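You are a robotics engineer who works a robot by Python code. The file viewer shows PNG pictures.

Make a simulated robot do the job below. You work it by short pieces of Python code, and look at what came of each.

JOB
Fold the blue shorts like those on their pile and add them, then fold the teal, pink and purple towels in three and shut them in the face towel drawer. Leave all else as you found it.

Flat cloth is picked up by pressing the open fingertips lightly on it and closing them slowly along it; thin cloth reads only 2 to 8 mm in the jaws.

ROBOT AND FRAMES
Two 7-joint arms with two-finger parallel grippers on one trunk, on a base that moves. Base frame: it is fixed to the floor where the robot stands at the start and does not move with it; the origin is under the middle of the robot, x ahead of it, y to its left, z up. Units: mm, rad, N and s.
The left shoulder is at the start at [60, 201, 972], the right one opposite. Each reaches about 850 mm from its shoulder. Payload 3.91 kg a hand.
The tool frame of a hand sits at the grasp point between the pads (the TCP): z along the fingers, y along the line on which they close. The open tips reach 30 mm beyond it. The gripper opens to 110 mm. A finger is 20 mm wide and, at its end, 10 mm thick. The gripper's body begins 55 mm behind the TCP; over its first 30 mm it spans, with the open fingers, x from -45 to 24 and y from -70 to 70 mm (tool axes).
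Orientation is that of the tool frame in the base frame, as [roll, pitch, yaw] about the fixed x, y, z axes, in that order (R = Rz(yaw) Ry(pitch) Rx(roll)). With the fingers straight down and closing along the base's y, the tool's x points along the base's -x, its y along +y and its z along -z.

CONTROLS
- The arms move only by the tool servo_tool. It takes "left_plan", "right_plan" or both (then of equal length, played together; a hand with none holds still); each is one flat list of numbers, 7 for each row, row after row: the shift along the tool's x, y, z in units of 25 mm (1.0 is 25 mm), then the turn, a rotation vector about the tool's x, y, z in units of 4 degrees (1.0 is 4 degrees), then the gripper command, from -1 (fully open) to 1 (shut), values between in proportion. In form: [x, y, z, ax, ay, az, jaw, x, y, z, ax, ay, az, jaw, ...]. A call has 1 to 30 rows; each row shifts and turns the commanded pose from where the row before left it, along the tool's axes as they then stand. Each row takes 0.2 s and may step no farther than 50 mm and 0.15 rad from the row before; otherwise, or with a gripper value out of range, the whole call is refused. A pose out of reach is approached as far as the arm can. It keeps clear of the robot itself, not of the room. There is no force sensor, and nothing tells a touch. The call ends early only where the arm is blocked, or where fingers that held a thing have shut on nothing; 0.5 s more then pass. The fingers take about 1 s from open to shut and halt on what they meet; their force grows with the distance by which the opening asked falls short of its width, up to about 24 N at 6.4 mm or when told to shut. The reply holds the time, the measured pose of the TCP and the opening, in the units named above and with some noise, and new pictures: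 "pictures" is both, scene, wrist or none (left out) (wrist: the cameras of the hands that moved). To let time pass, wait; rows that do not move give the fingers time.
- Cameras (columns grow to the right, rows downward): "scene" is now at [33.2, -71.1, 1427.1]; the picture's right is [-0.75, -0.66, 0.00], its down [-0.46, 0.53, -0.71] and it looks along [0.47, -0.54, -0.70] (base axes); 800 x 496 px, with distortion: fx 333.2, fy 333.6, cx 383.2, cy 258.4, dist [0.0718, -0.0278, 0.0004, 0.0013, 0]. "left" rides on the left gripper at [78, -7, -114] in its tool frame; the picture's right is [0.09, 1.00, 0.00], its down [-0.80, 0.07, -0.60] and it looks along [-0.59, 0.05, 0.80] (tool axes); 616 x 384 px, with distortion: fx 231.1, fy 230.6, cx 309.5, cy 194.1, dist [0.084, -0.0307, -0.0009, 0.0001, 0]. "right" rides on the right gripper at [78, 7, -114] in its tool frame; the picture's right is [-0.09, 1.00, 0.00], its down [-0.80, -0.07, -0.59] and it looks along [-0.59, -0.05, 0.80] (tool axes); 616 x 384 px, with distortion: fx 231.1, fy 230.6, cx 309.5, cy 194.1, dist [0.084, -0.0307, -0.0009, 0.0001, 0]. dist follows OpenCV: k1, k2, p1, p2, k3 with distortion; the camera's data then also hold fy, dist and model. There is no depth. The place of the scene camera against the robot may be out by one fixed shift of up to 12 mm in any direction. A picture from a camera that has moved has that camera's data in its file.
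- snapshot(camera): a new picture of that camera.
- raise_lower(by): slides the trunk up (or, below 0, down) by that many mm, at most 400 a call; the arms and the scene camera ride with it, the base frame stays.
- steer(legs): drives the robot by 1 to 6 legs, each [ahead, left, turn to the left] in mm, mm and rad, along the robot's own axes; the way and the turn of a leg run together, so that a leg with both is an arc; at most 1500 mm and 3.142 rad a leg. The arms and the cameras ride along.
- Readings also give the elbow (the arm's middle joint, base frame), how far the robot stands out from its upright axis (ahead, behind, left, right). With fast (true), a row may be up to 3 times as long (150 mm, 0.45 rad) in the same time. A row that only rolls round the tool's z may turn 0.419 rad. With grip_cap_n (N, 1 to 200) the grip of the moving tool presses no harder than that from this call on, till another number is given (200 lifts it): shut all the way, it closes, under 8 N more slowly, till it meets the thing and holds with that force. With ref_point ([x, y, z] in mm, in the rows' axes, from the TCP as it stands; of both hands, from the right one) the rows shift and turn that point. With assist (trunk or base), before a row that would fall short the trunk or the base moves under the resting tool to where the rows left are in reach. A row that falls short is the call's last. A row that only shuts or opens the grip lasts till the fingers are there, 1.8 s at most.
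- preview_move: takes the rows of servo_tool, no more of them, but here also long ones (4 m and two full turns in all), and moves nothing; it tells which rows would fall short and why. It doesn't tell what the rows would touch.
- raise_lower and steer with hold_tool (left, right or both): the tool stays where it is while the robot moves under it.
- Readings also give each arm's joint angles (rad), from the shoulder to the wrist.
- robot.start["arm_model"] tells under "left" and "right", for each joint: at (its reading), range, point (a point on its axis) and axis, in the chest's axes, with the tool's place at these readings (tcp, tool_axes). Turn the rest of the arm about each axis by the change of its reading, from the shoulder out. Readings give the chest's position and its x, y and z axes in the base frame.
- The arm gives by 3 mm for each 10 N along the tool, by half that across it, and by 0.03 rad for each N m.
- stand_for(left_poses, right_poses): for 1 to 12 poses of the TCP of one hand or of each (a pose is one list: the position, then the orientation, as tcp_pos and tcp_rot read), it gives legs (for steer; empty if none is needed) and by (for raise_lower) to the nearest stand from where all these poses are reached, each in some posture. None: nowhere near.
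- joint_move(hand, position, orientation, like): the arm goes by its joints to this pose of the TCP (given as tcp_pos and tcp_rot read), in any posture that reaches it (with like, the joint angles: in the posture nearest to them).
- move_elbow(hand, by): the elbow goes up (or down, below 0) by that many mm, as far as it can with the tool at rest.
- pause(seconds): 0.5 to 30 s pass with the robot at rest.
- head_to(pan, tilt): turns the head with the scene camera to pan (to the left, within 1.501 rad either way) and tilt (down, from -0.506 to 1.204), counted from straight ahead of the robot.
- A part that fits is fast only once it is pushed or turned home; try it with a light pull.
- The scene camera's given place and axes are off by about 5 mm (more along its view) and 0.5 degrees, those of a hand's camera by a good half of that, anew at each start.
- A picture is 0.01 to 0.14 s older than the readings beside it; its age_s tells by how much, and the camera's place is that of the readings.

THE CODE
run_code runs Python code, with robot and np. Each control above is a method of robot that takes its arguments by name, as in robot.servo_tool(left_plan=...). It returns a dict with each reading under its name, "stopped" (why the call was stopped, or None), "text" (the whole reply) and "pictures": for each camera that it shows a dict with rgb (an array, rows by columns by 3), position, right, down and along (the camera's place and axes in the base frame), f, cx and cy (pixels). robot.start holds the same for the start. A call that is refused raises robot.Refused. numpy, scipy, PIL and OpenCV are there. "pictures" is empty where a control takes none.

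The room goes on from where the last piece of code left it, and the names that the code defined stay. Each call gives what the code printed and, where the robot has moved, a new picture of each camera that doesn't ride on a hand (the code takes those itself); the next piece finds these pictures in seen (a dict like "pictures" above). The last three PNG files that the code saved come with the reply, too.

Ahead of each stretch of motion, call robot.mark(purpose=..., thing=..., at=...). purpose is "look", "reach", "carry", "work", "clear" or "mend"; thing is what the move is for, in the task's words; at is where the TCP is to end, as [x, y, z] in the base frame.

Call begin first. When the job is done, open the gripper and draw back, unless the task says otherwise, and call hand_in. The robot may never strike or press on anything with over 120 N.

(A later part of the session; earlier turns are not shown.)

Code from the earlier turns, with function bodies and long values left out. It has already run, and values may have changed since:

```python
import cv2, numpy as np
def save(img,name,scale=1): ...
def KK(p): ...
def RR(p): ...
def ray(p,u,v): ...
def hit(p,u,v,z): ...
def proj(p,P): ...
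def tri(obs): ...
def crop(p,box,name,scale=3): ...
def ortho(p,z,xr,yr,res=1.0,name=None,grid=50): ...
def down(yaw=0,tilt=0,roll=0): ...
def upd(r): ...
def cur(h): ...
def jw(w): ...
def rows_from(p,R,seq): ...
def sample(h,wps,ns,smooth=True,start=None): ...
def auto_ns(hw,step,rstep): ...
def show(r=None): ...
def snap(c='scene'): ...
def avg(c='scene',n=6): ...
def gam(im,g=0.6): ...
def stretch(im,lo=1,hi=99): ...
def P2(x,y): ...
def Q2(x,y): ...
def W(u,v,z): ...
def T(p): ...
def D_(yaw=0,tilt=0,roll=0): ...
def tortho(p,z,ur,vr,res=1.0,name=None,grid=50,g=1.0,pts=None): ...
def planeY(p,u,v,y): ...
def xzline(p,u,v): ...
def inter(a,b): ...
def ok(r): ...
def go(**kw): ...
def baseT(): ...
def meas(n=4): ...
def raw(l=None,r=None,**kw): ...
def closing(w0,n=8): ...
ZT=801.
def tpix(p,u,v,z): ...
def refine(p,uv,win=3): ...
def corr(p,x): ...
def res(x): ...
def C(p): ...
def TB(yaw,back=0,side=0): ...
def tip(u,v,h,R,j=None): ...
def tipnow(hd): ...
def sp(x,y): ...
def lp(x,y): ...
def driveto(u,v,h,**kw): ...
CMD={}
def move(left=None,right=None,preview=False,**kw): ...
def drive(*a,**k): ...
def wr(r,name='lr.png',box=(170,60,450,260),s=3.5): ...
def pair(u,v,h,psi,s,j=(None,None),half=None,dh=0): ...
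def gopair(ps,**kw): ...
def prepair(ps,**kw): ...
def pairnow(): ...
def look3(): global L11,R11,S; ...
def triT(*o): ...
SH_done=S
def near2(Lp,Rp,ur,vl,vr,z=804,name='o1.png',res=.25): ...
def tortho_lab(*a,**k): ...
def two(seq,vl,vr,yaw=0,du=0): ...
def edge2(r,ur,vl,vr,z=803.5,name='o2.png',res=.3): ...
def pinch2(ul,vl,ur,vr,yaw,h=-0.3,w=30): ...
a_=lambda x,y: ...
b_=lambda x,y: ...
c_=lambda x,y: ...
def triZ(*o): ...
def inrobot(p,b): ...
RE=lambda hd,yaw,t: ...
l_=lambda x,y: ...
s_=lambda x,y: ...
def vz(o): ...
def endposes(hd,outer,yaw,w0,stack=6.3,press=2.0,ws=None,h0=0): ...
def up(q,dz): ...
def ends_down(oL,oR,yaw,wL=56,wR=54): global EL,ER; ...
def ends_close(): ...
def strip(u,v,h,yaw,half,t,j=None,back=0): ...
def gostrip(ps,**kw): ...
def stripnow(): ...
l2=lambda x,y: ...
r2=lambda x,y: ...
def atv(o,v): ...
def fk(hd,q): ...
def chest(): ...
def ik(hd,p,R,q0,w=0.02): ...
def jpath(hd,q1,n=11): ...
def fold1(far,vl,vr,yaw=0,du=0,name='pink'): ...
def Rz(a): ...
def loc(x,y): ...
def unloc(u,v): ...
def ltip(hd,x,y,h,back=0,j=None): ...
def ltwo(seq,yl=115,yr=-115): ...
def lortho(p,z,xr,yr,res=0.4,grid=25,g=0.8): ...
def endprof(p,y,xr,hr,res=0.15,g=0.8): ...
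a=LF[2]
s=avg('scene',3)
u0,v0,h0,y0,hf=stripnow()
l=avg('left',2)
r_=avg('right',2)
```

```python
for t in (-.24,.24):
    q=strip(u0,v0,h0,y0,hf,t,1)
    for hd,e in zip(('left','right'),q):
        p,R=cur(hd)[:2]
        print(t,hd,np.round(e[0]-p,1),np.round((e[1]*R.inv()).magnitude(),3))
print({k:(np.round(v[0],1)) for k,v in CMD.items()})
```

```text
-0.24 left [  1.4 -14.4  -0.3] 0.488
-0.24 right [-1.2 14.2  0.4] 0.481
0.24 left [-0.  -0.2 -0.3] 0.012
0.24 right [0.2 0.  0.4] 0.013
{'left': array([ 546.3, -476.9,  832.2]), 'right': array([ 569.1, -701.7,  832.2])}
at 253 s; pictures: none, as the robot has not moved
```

```python
r=gostrip([(u0,v0,25,y0,hf,.24,1),(u0-15,v0+12,62,y0*0.7,hf,.22,1),(610,-415,70,0.03,hf,.18,1)],ns=[2,2,4],pictures='both')
l=avg('left',2); r_=avg('right',2)
save(np.vstack([gam(l['rgb'][20:300,60:560],0.9),gam(r_['rgb'][20:300,60:560],0.9)]),'lr.png',1.8)
show()
```

```text
preview 8 : every row is in reach
left at [ 533.1 -420.3  900.7] err [ 0.2 -0.2  0.2] rerr 0.006 w 11.2
right at [ 494.1 -637.9  899.3] err [-0.6  0.9 -1.2] rerr 0.004 w 11.1
left [ 533.1 -420.3  900.7] rot [-2.957e+00 -2.000e-03  2.972e+00] w 11.2 elb [389.0, -264.0, 1352.0] q [-0.269, 0.813, -0.161, 1.775, -0.086, 0.579, 0.258]
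right [ 494.1 -637.9  899.3] rot [2.965e+00 2.000e-03 2.969e+00] w 11.1 elb [296.0, -734.0, 1343.0] q [-0.106, 0.792, -0.03, 1.761, -0.262, 0.623, 0.272]
base [53.9, -422.5, -0.203] trunk [-554.0, 36.0] out [530.0, 290.0, 290.0, 320.0] t 254.9
at 255 s; pictures: scene, lr.png
```

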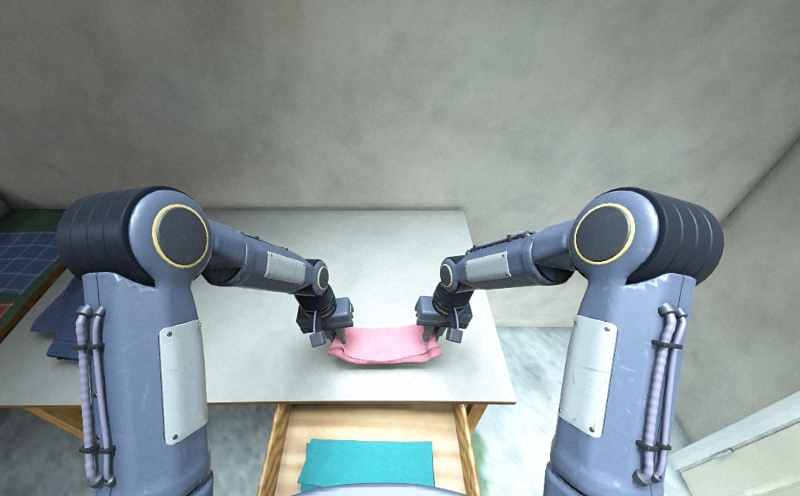

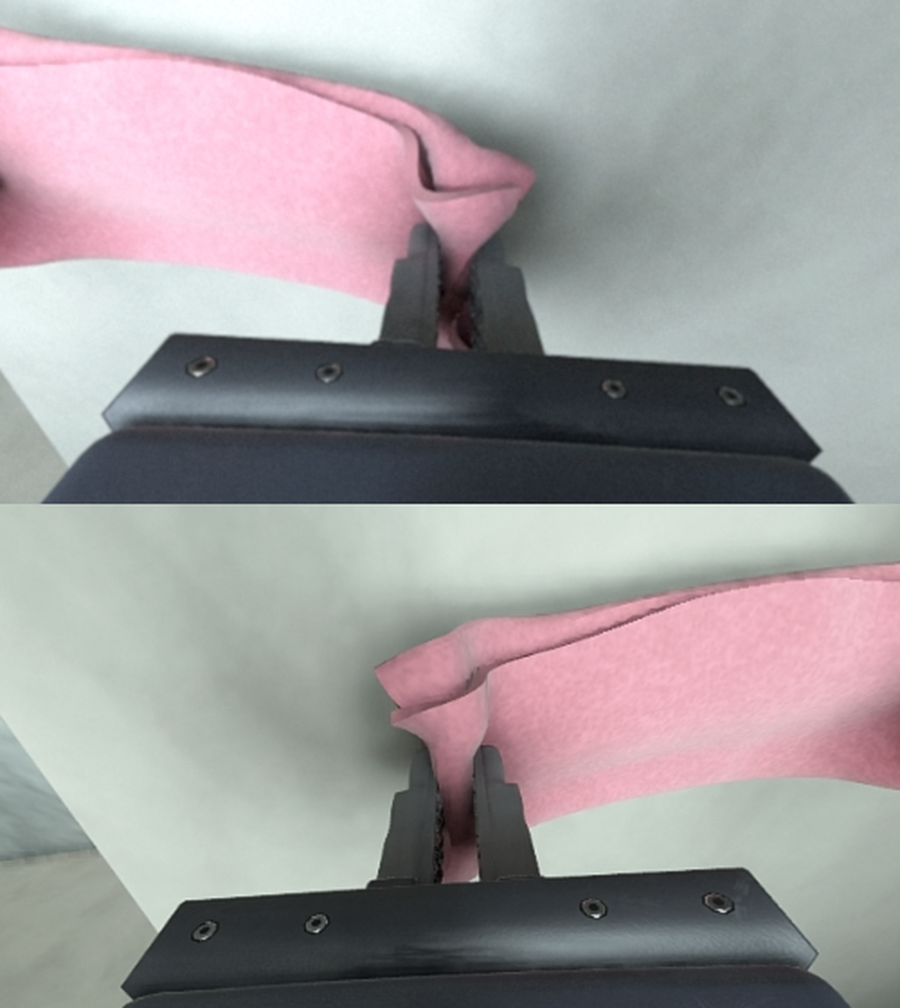

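```python
driveto(91,-398,0)
CMD.clear()
print(baseT(),stripnow())
r=gostrip([(485,-392,58,0,hf,.14,1),(412,-375,15,0,hf,.1,1),(401,-374,-45,0,hf,.08,1),(401,-374,-92,0,hf,.06,1)],ns=[3,3,3,3],pictures='both')
l=avg('left',2); r_=avg('right',2); s=avg('scene',3)
save(np.vstack([gam(l['rgb'][0:300,60:560],0.9),gam(r_['rgb'][0:300,60:560],0.9)]),'lr.png',1.8)
save(gam(s['rgb'][380:496,250:500],1.0),'z.png',4)
show()
```

```text
base(T) [ 9.07290e+01 -3.96143e+02  5.00000e-03] L [ 558.3 -304.6   70.1] R [ 564.2 -515.1   69.1]
(np.float64(90.7287826690808), np.float64(-396.14262330048086), 0.0050000000000000044) [ 5.61250e+02 -4.09850e+02  6.96000e+01  2.80000e-02  1.05293e+02]
preview 12 : every row is in reach
left at [ 339.4 -342.2  738.3] err [ 0.4 -0.2 -0.6] rerr 0.005 w 11.1
right at [ 295.9 -552.3  738.9] err [ 0.2  0.1 -0. ] rerr 0.006 w 11.1
left [ 339.4 -342.2  738.3] rot [-3.079 -0.004  2.941] w 11.1 elb [392.0, -339.0, 1251.0] q [-0.33, 1.234, -0.323, 2.162, -0.134, -0.176, 0.342]
right [ 295.9 -552.3  738.9] rot [ 3.077e+00 -3.000e-03  2.941e+00] w 11.1 elb [329.0, -566.0, 1254.1] q [-0.485, 1.279, -0.314, 2.126, -0.26, -0.145, 0.632]
base [8.9, -406.3, -0.198] trunk [-555.0, 35.0] out [430.0, 290.0, 290.0, 300.0] t 259.5
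at 260 s; pictures: scene, lr.png, z.png
```

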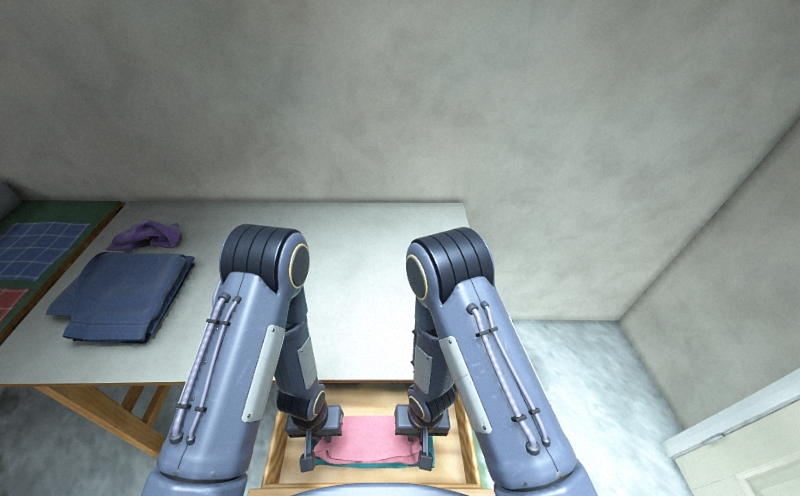

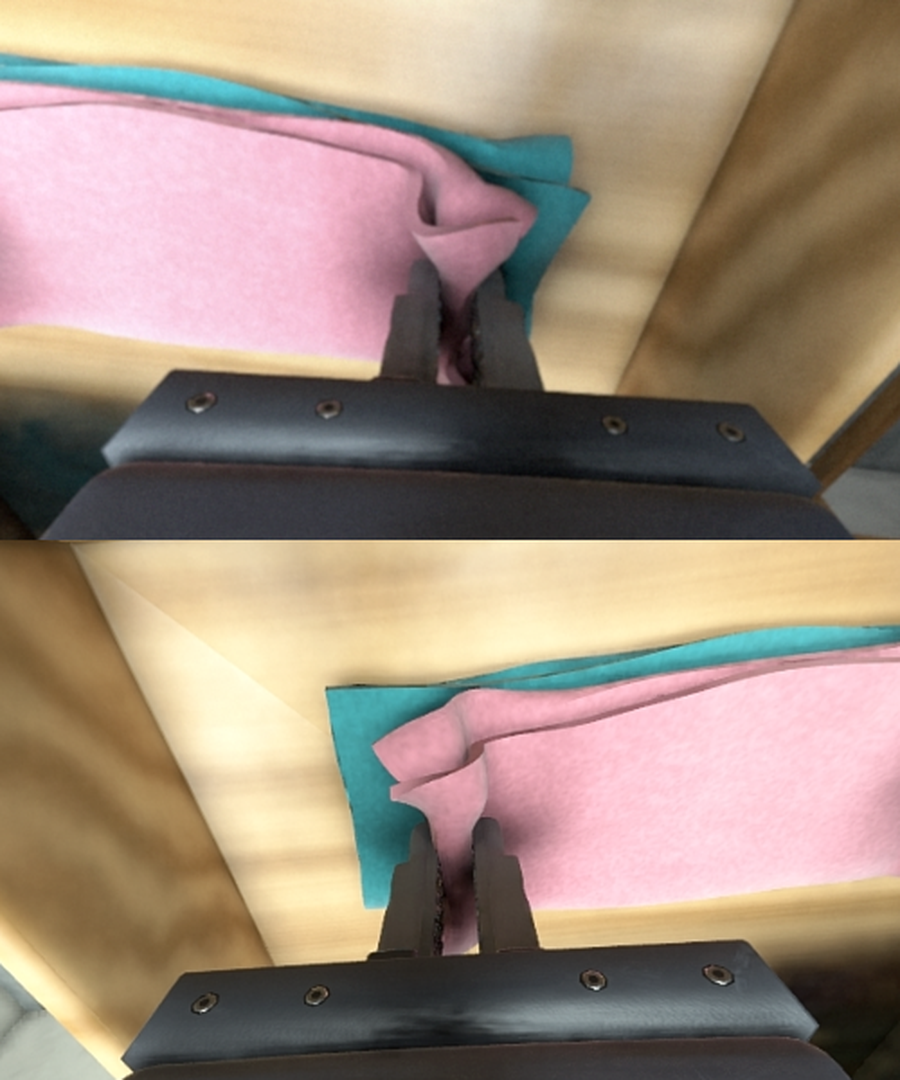

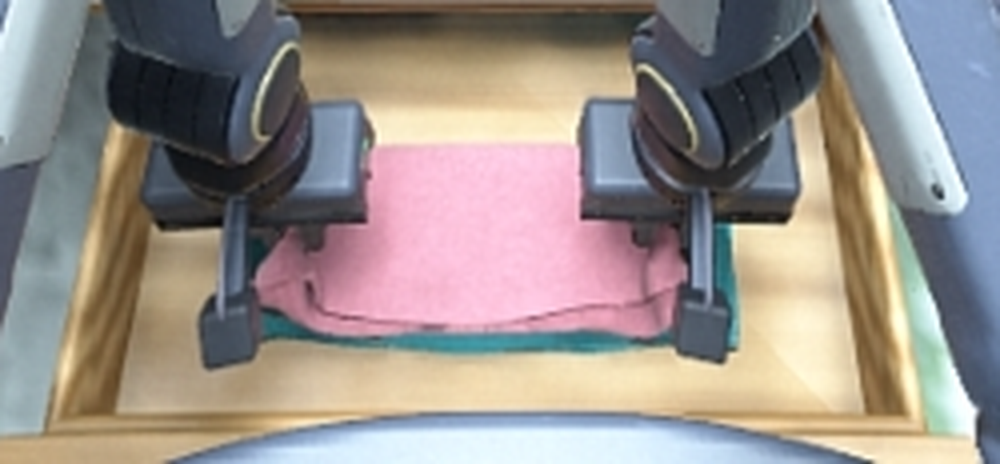

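```python
r=gostrip([(398,-373,-107,0,hf,.03,1)],ns=[2])
robot.mark(purpose="clear", thing="pink towel", at=list(map(float,W(398,-248,ZT-74))))
r=gostrip([(398,-373,-106,0,hf+7,-.03,jw(24)),(398,-373,-103,0,hf+20,-.12,jw(48))],ns=[2,3],pictures='both')
l=avg('left',2); r_=avg('right',2); s=avg('scene',3)
save(np.vstack([gam(l['rgb'][0:300,60:560],0.9),gam(r_['rgb'][0:300,60:560],0.9)]),'lr.png',1.8)
save(gam(s['rgb'][380:496,250:500],1.0),'z.png',4)
show()
```

```text
preview 2 : every row is in reach
left at [ 336.5 -341.8  725.2] err [ 0.4 -0.5  1.2] rerr 0.005 w 11.1
right at [ 293.5 -550.3  724.8] err [ 0.3 -0.4  0.8] rerr 0.002 w 10.9
preview 5 : every row is in reach
left at [ 339.4 -326.5  728.4] err [ 0.2 -0.4  0.6] rerr 0.007 w 48.3
right at [ 290.2 -564.7  729.1] err [0.2 0.4 1.3] rerr 0.005 w 47.8
left [ 339.4 -326.5  728.4] rot [3.023 0.005 2.943] w 48.3 elb [372.0, -388.0, 1240.0] q [-0.468, 1.323, -0.377, 2.136, 0.506, -0.159, -0.152]
right [ 290.2 -564.7  729.1] rot [-3.026e+00  3.000e-03  2.939e+00] w 47.8 elb [315.0, -497.0, 1242.0] q [-0.677, 1.384, -0.414, 2.087, -0.15, -0.063, 0.693]
base [8.9, -406.3, -0.198] trunk [-555.0, 35.0] out [430.0, 290.0, 300.0, 300.0] t 262.9
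at 263 s; pictures: scene, lr.png, z.png
```

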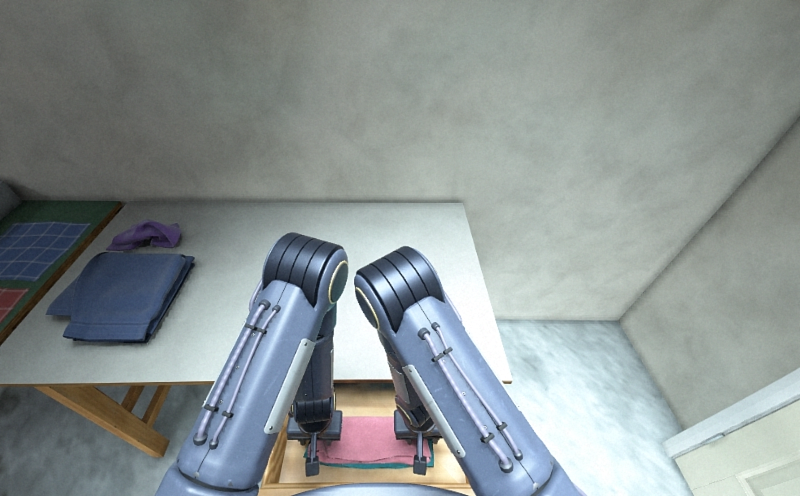

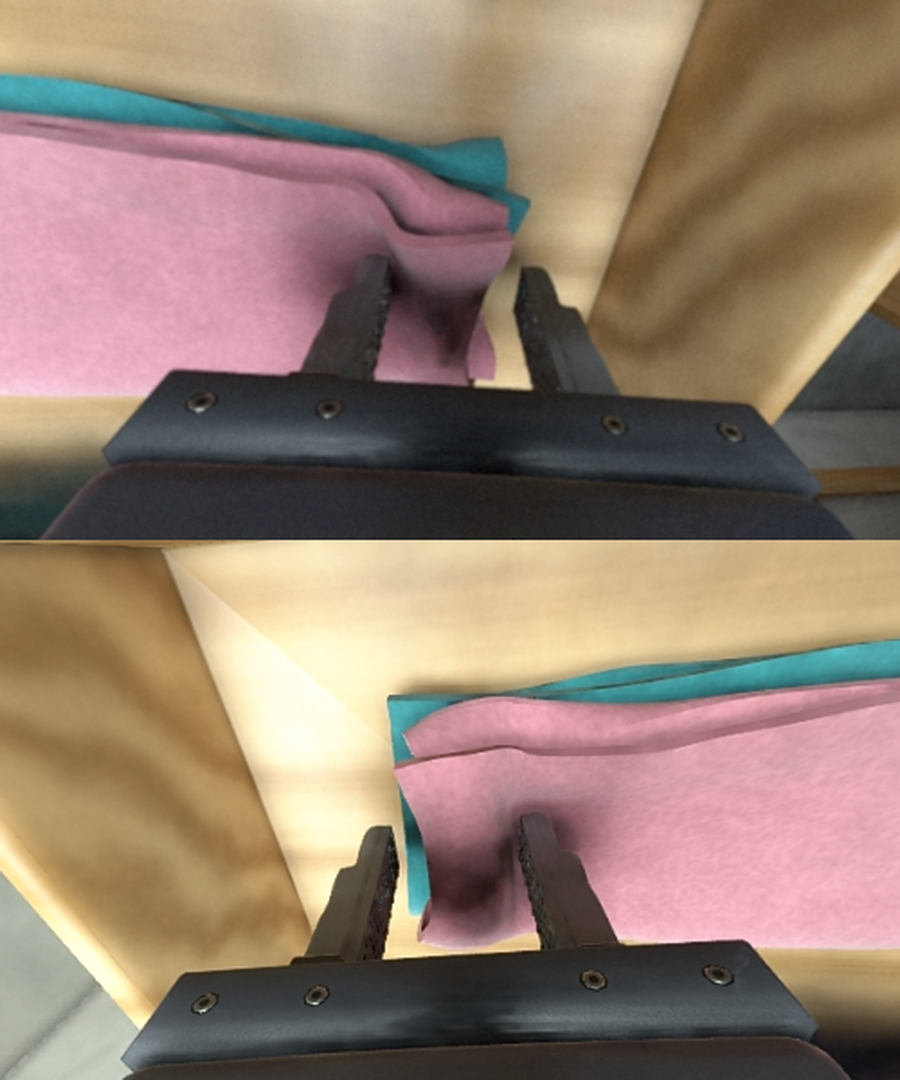

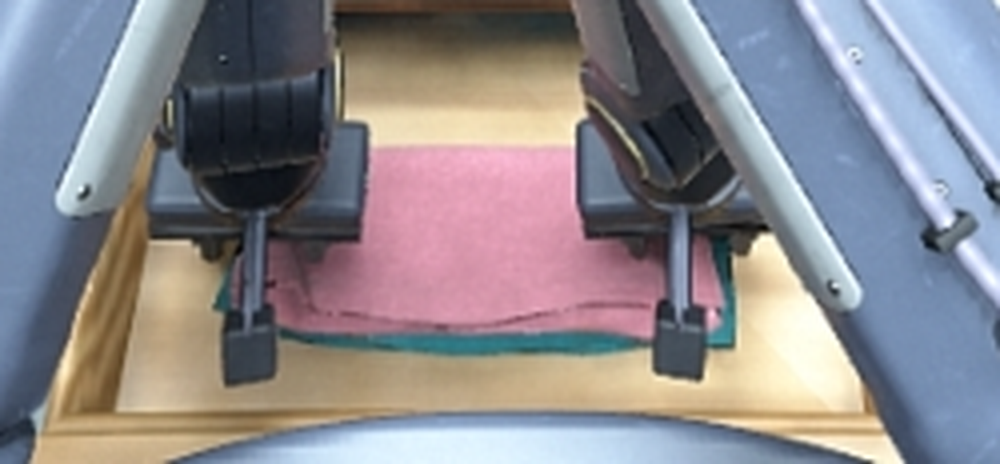

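```python
robot.mark(purpose="clear", thing="pink towel", at=list(map(float,W(520,-230,ZT+150))))
j=jw(48)
r=gostrip([(399,-373,-72,0,hf+20,-.04,j),(403,-374,-35,0,hf+16,.07,j),(414,-375,20,0,hf+14,.12,j),(470,-380,85,0,hf+25,.14,j),(530,-390,130,0,hf+60,.1,j)],ns=[2,2,2,3,3],pictures='both')
s=avg('scene',4)
save(gam(s['rgb'][380:496,250:500],1.0),'z.png',4)
show()
```

```text
preview 12 : every row is in reach
left at [ 475.  -323.2  961.1] err [0.5 0.5 0.2] rerr 0.004 w 47.9
right at [ 406.4 -654.1  961.1] err [-0.1 -0.1  0.2] rerr 0.005 w 47.6
left [ 475.  -323.2  961.1] rot [-3.040e+00 -3.000e-03  2.936e+00] w 47.9 elb [276.0, -264.0, 1401.0] q [-0.552, 0.648, -0.644, 1.885, 0.185, 0.726, -0.131]
right [ 406.4 -654.1  961.1] rot [ 3.039e+00 -3.000e-03  2.941e+00] w 47.6 elb [188.0, -719.0, 1390.0] q [-0.168, 0.565, -0.096, 1.887, -0.293, 0.737, 0.307]
base [8.9, -406.3, -0.198] trunk [-555.0, 35.0] out [490.0, 290.0, 300.0, 330.0] t 265.8
at 266 s; pictures: scene, z.png
```

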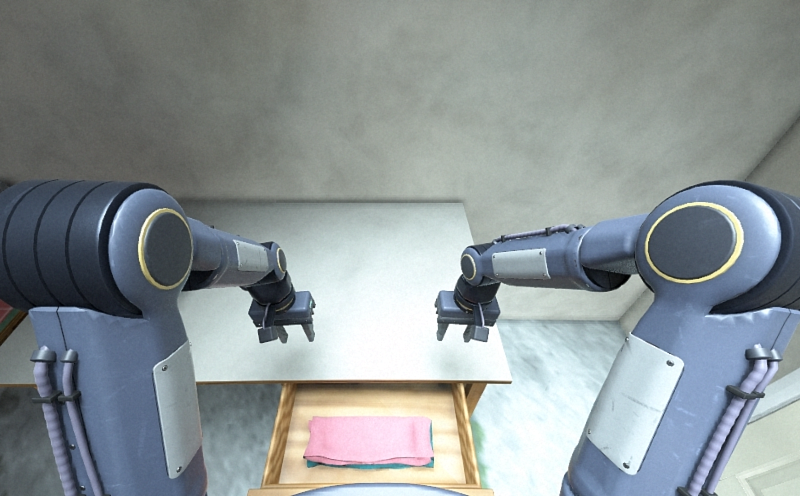

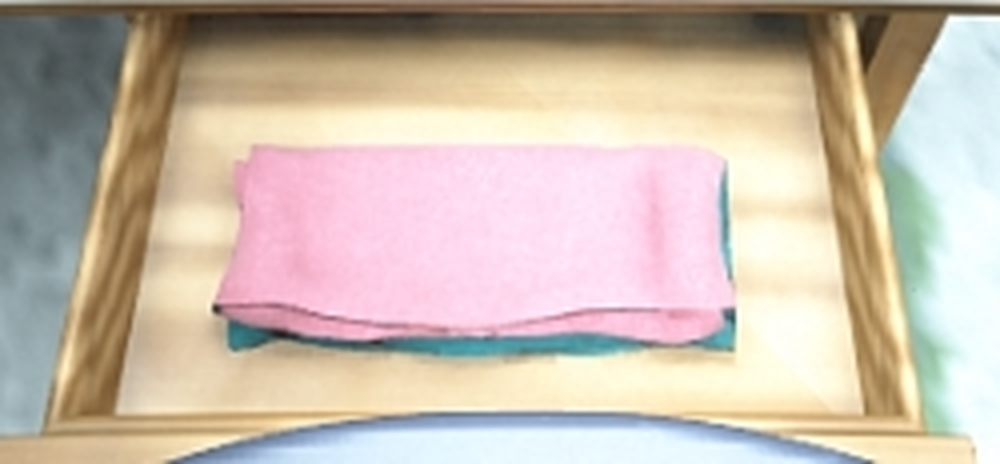

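```python
p0=robot.start['pictures']['scene']
save(gam(p0['rgb'],0.8),'a.png',1.5)
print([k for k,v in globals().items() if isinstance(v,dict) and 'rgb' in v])
for k,v in list(globals().items()):
    if isinstance(v,dict) and 'rgb' in v and v['rgb'].shape[1]==800:
        q=T(v['position']); print(k,np.round(q), np.round(v['along'],2))
```

```text
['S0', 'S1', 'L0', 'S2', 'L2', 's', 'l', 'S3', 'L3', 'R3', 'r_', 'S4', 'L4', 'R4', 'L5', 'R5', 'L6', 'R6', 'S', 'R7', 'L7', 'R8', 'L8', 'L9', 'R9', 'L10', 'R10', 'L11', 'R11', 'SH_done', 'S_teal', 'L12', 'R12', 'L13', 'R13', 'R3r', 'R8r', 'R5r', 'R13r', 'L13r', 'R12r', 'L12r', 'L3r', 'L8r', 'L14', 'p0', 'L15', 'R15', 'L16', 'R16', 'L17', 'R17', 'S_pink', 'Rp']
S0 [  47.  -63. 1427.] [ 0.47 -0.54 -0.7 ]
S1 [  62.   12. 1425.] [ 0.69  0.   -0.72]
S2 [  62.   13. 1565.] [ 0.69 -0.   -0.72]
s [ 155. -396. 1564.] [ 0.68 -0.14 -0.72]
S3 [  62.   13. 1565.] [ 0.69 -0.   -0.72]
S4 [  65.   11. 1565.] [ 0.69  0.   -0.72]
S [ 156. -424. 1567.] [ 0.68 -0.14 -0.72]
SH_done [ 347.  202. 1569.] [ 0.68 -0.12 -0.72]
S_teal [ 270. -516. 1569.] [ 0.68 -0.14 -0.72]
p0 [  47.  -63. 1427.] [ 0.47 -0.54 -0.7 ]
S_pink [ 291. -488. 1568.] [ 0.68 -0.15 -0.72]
at 266 s; pictures: a.png
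```

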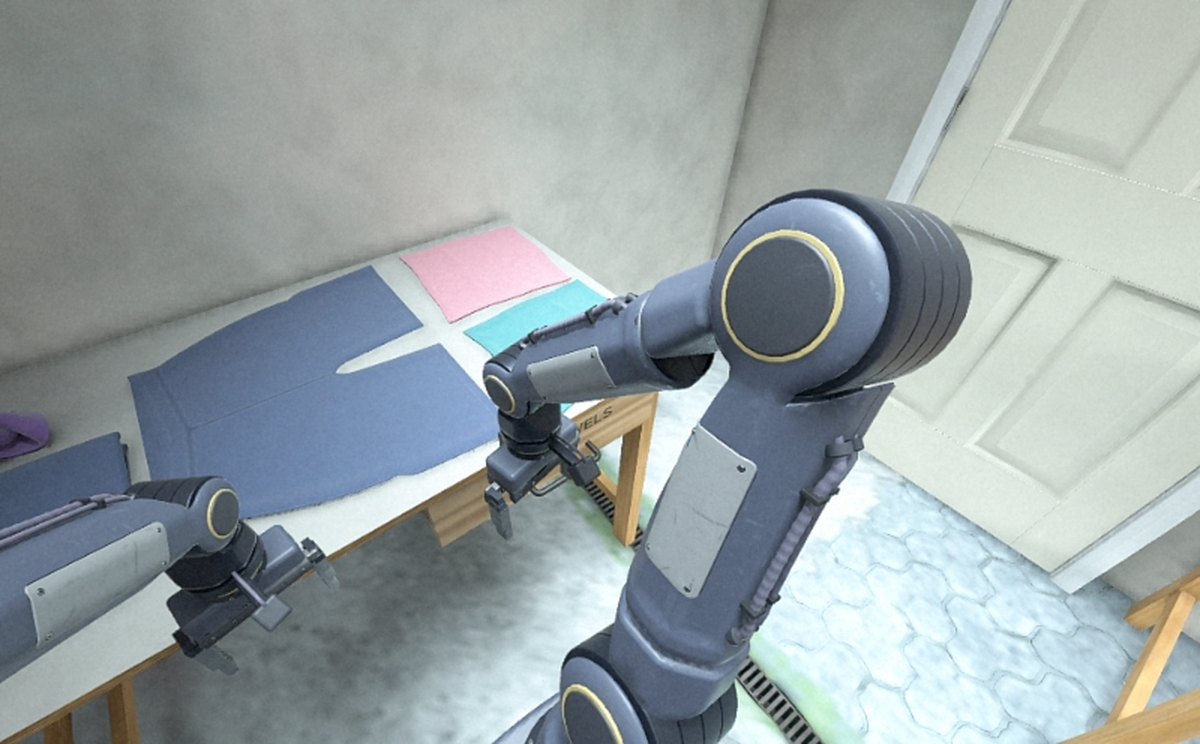

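```python
save(gam(SH_done['rgb'],0.8),'a.png',1.5)
tortho(C(SH_done),815,(860,1130),(210,520),0.3,'b.png',50,0.6);
for k,v in list(globals().items()):
    if isinstance(v,dict) and 'rgb' in v and v['rgb'].shape[1]==616:
        q=T(v['position']); px=np.array(proj(v,np.array([W(980,370,820)]))).ravel()
        d=(W(980,370,820)-np.array(v['position']))@np.array(v['along'])
        if d>0 and 0<px[0]<616 and 0<px[1]<250: print(k,np.round(q),np.round(px),round(d))
```

```text
L2 [ 356.  528. 1081.] [294. 239.] 680
at 266 s; pictures: a.png, b.png
```

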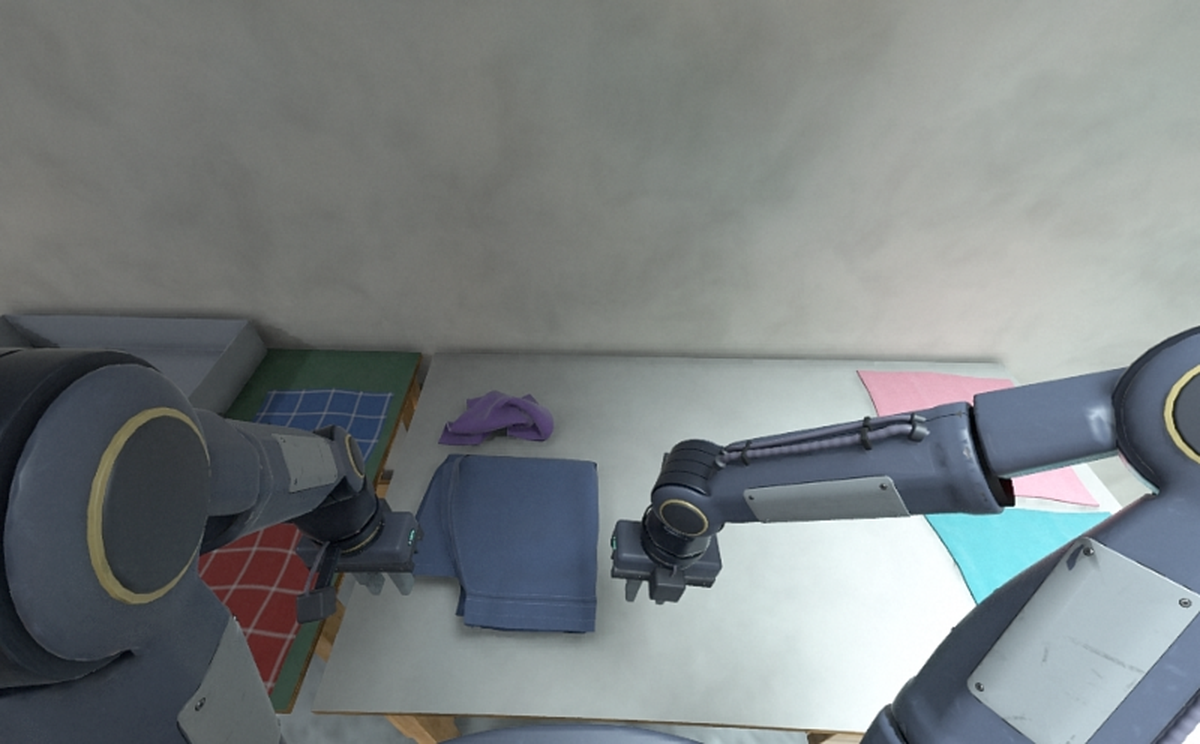

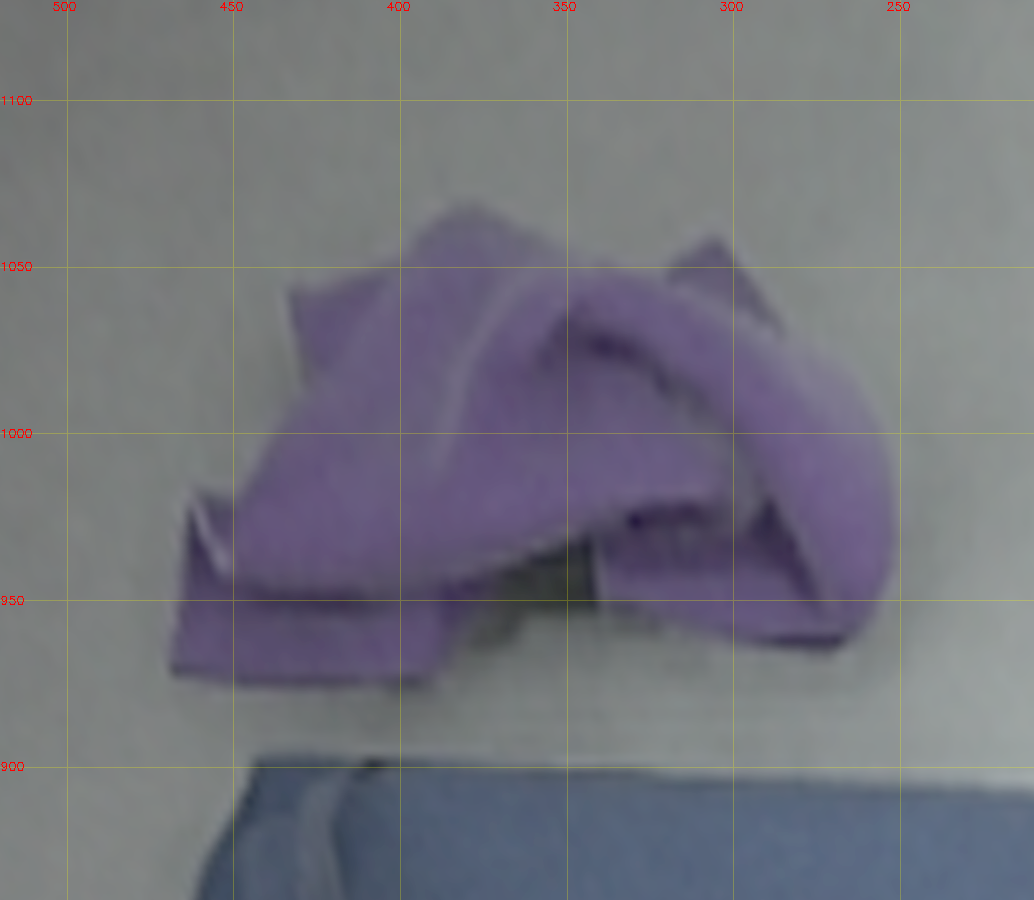

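```python
robot.mark(purpose="reach", thing="purple towel", at=list(map(float,W(830,360,ZT+160))))
driveto(390,185,0)
CMD.clear()
print(baseT(),tipnow('left'),tipnow('right'))
s=avg('scene',6); l=avg('left',5); r_=avg('right',3)
P_s=s; P_l=l
tortho(C(s),815,(860,1130),(210,520),0.3,'b.png',50,0.6);
save(np.vstack([gam(l['rgb'],0.7),gam(r_['rgb'],0.7)]),'lr.png',1.6)
```

```text
base(T) [ 3.88945e+02  1.78275e+02 -1.90000e-02] L [833.3 342.5 129.7] R [826.1  11.1 130.3]
(np.float64(388.9446918814868), np.float64(178.27528336035604), -0.01899999999999999) [833.3 342.5 129.7] [826.1  11.1 130.3]
at 269 s; pictures: scene, b.png, lr.png
```

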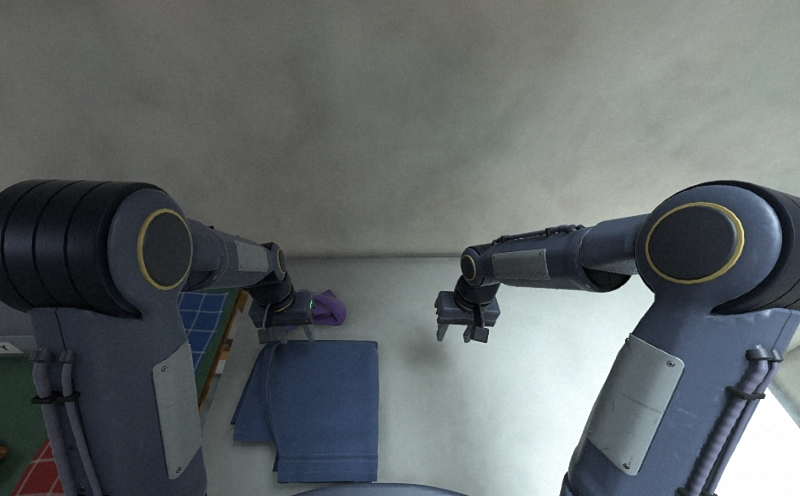

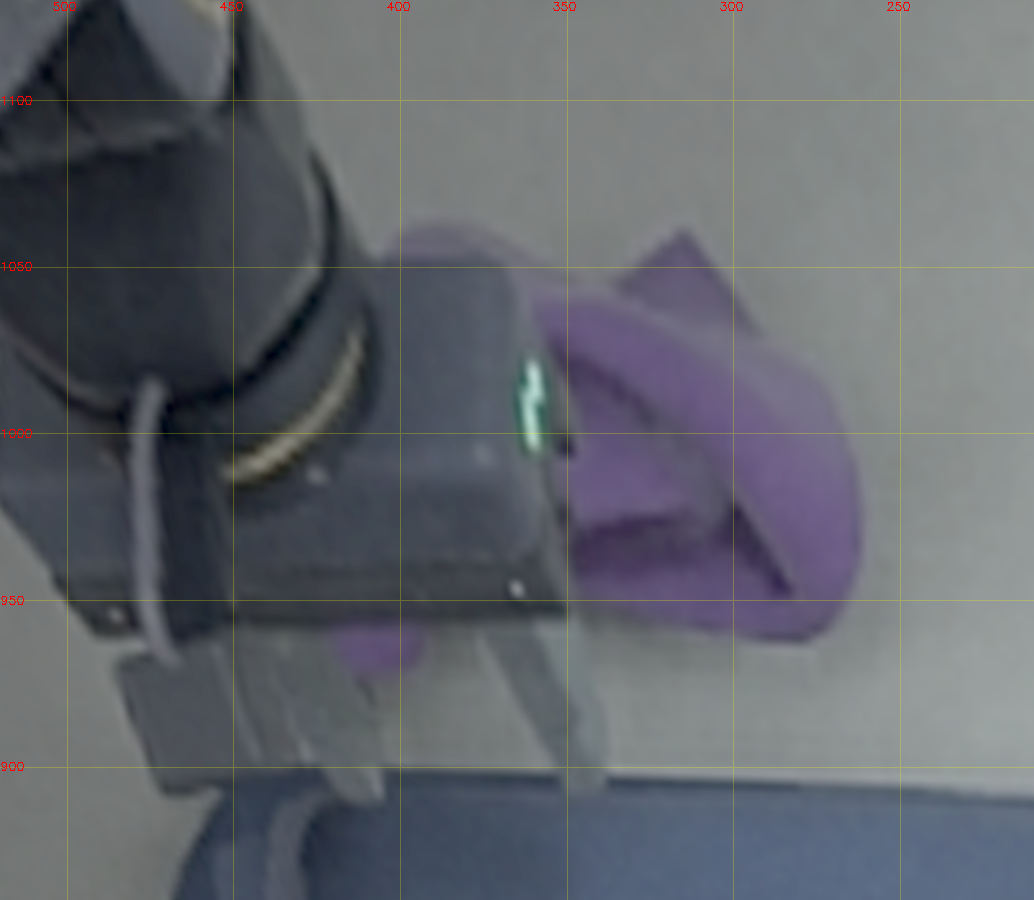

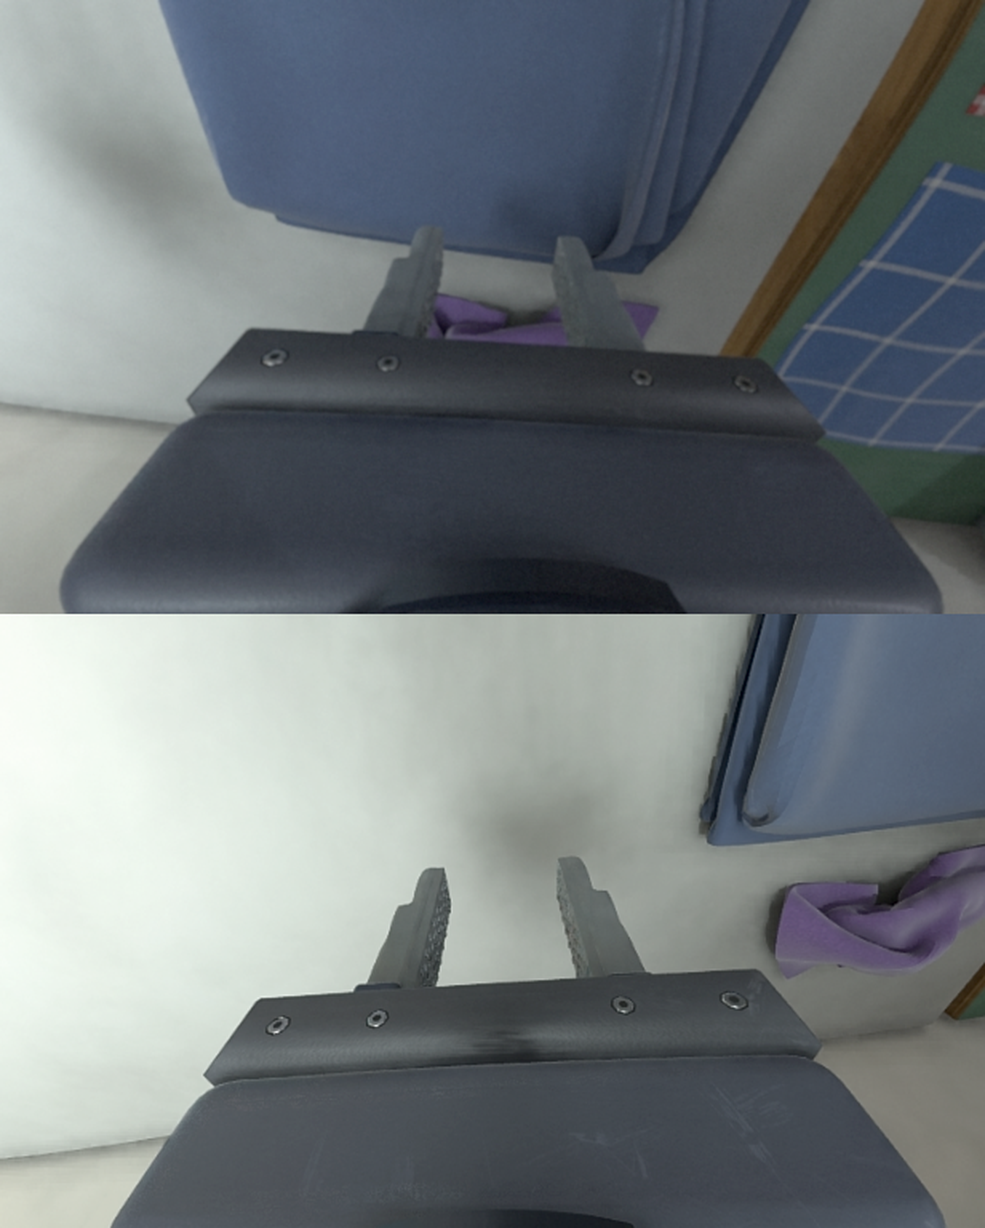

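```python
robot.mark(purpose="reach", thing="purple towel's corner", at=list(map(float,W(985,445,ZT+145))))
r=go(left=[tip(985,445,115,RE('left',0,0),jw(48))],ns=[6],pictures='both')
l=avg('left',8); s=avg('scene',8); r_=avg('right',6)
P_l2=l; P_s2=s; P_r2=r_
save(gam(l['rgb'][60:240,130:430],0.6),'a.png',3.6)
tortho(C(s),815,(860,1130),(210,520),0.3,'b.png',50,0.6);
save(gam(r_['rgb'][120:260,460:616],0.7),'c.png',6)
show()
```

```text
preview 6 : every row is in reach
left at [1054.   235.9  945.9] err [-0.5 -1.4 -0.1] rerr 0.004 w 47.9
left [1054.   235.9  945.9] rot [ 3.140e+00 -2.000e-03  2.936e+00] w 47.9 elb [785.0, 230.9, 1316.0] q [-0.216, 0.953, -0.614, 1.211, 0.166, 1.021, -0.223]
right [ 810.2 -160.1  961.1] rot [ 3.04e+00 -2.00e-03  2.92e+00] w 47.6 elb [590.0, -221.0, 1390.0] q [-0.169, 0.564, -0.098, 1.89, -0.295, 0.733, 0.311]
base [416.4, 95.7, -0.222] trunk [-555.0, 35.0] out [640.0, 290.0, 330.0, 330.0] t 270.9
at 271 s; pictures: scene, a.png, b.png, c.png
```

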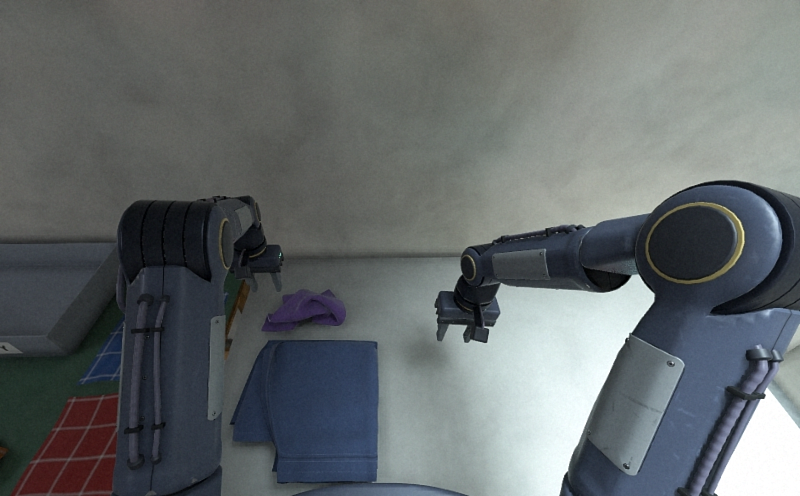

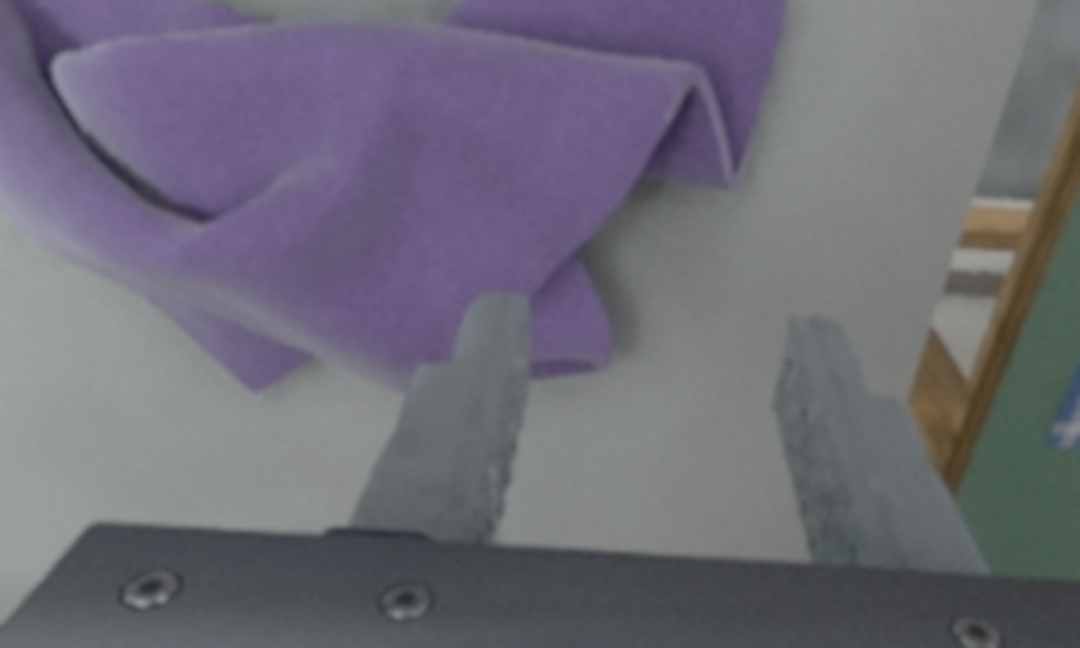

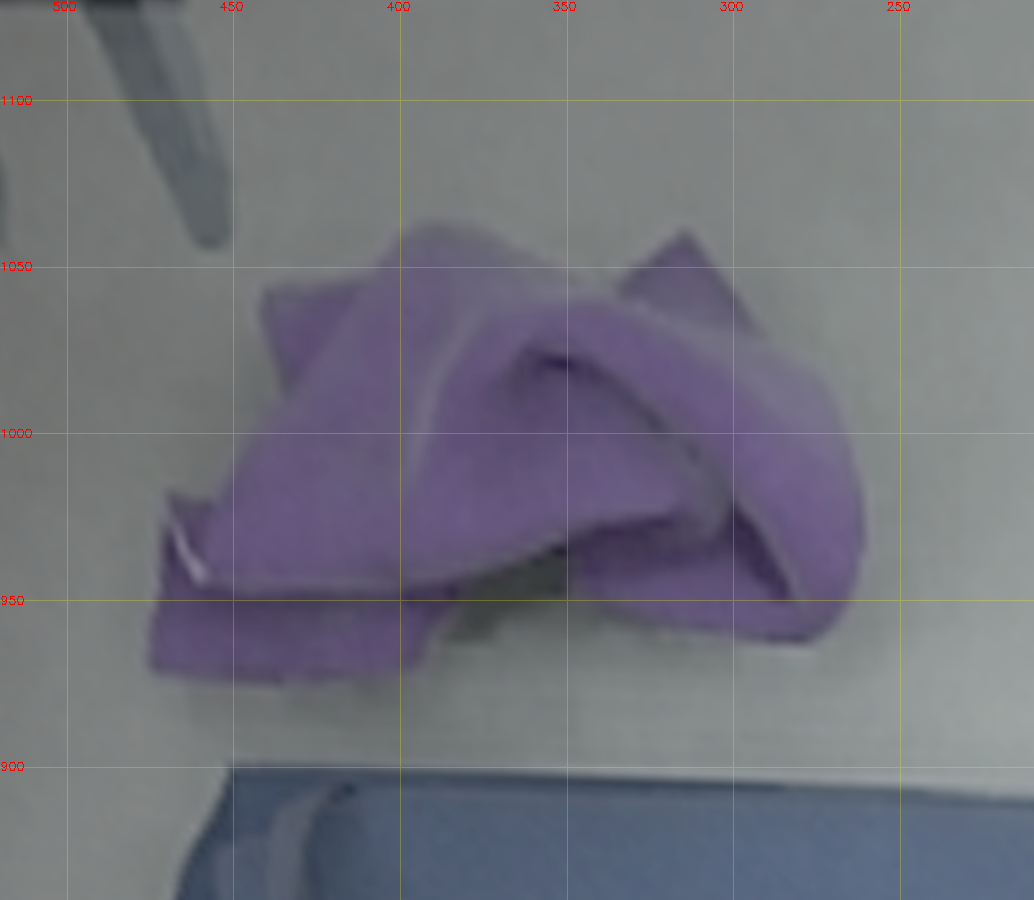

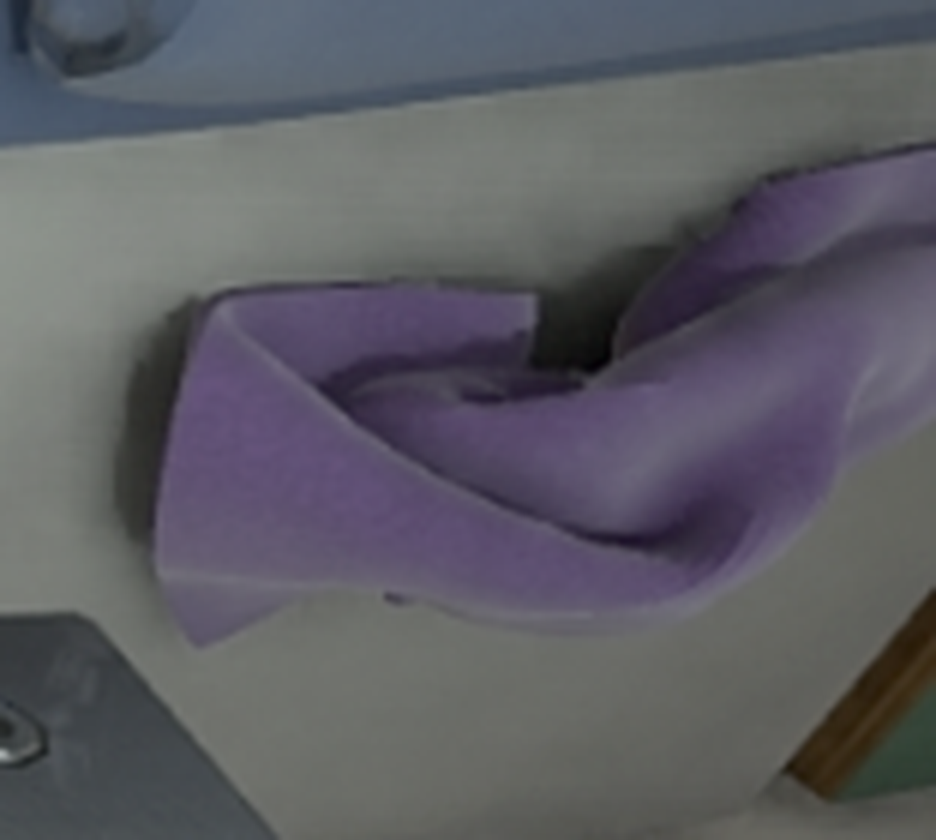

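```python
tortho(P_l2,815,(860,1130),(210,520),0.3,'a.png',50,0.55);
im=P_l2['rgb'][0:200,60:400].astype(float)
im=cv2.resize(im,None,fx=3.4,fy=3.4,interpolation=cv2.INTER_CUBIC)
bl=cv2.GaussianBlur(im,(0,0),6); im=np.clip((im+1.2*(im-bl))*2.4,0,255).astype(np.uint8)
save(im[::-1,::-1].copy(),'b.png')
```

```text
at 271 s; pictures: a.png, b.png
```

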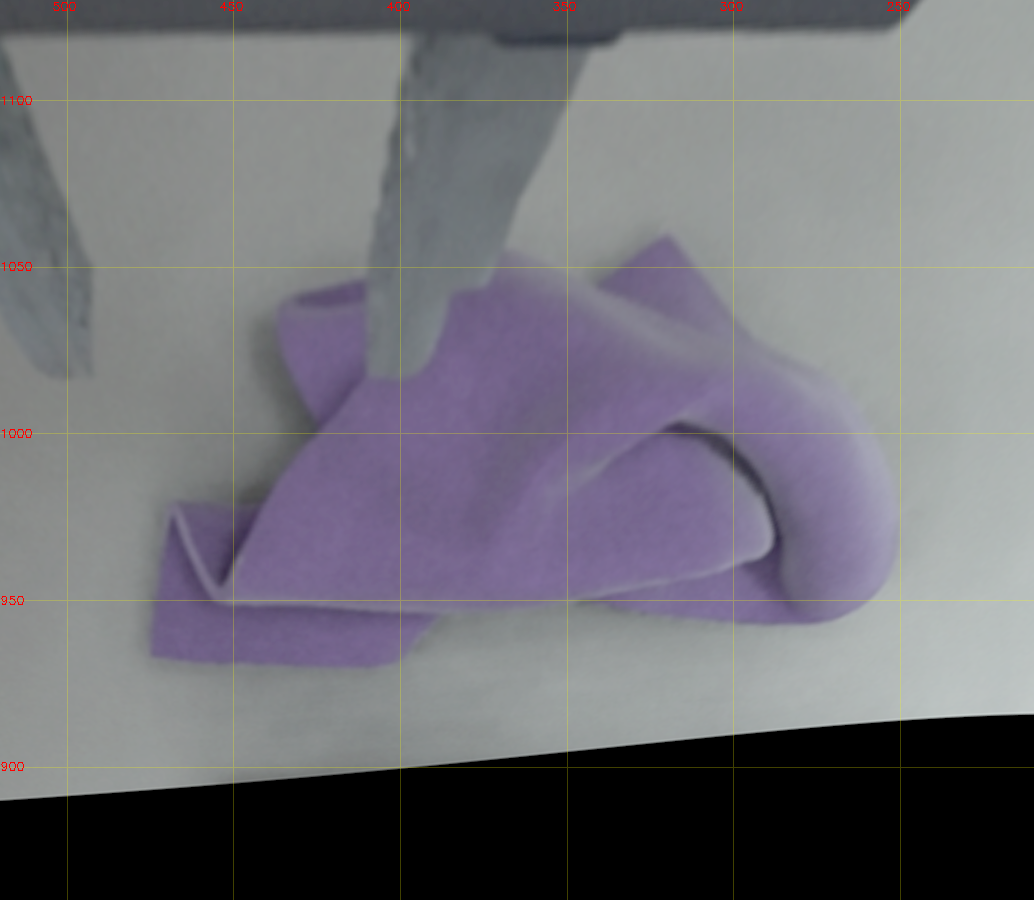

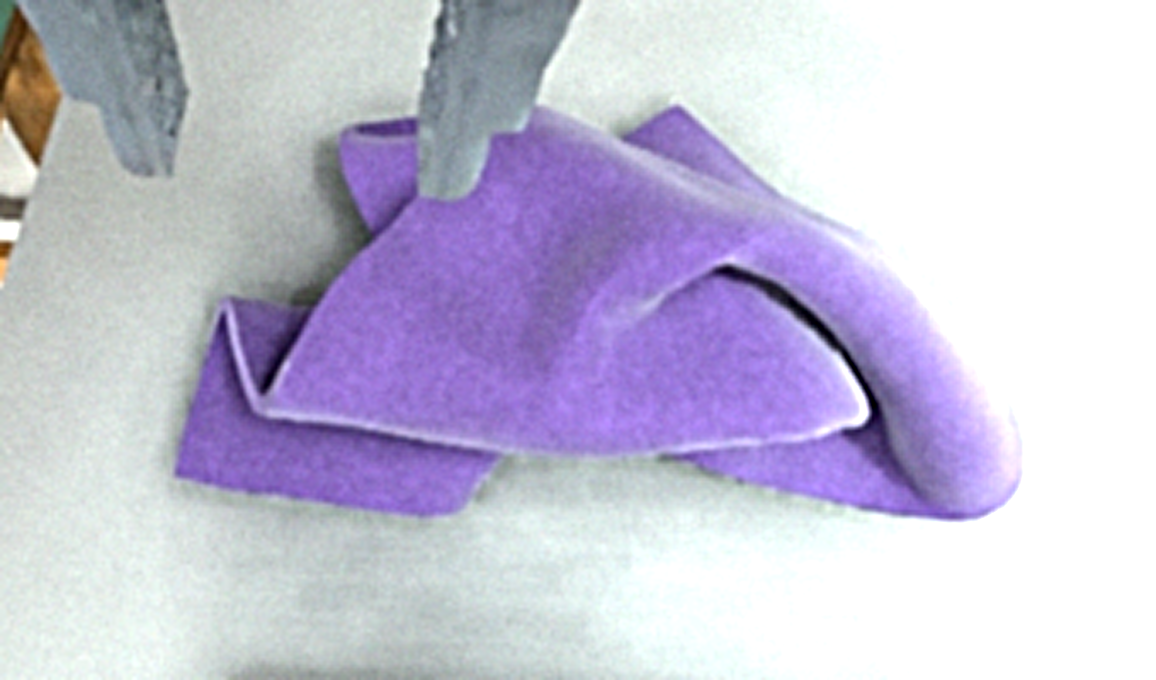

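```python
robot.mark(purpose="reach", thing="purple towel's near-left corner", at=list(map(float,W(941,451.5,ZT+30))))
R0=RE('left',0,0)
r=go(left=[tip(940,450,75,R0,jw(36)),tip(931,451.5,32,R0,jw(30))],ns=[3,3],pictures='wrist')
l=avg('left',6)
tortho(l,804,(890,1010),(390,510),0.15,'a.png',10,0.5);
save(gam(l['rgb'][40:240,180:440],0.55),'b.png',3.6)
print(tipnow('left'))
```

```text
preview 6 : every row is in reach
left at [1001.9  253.   863.6] err [-1.  -1.5  0.6] rerr 0.005 w 29.1
[930.2 449.9  32.6]
at 273 s; pictures: scene, a.png, b.png
```

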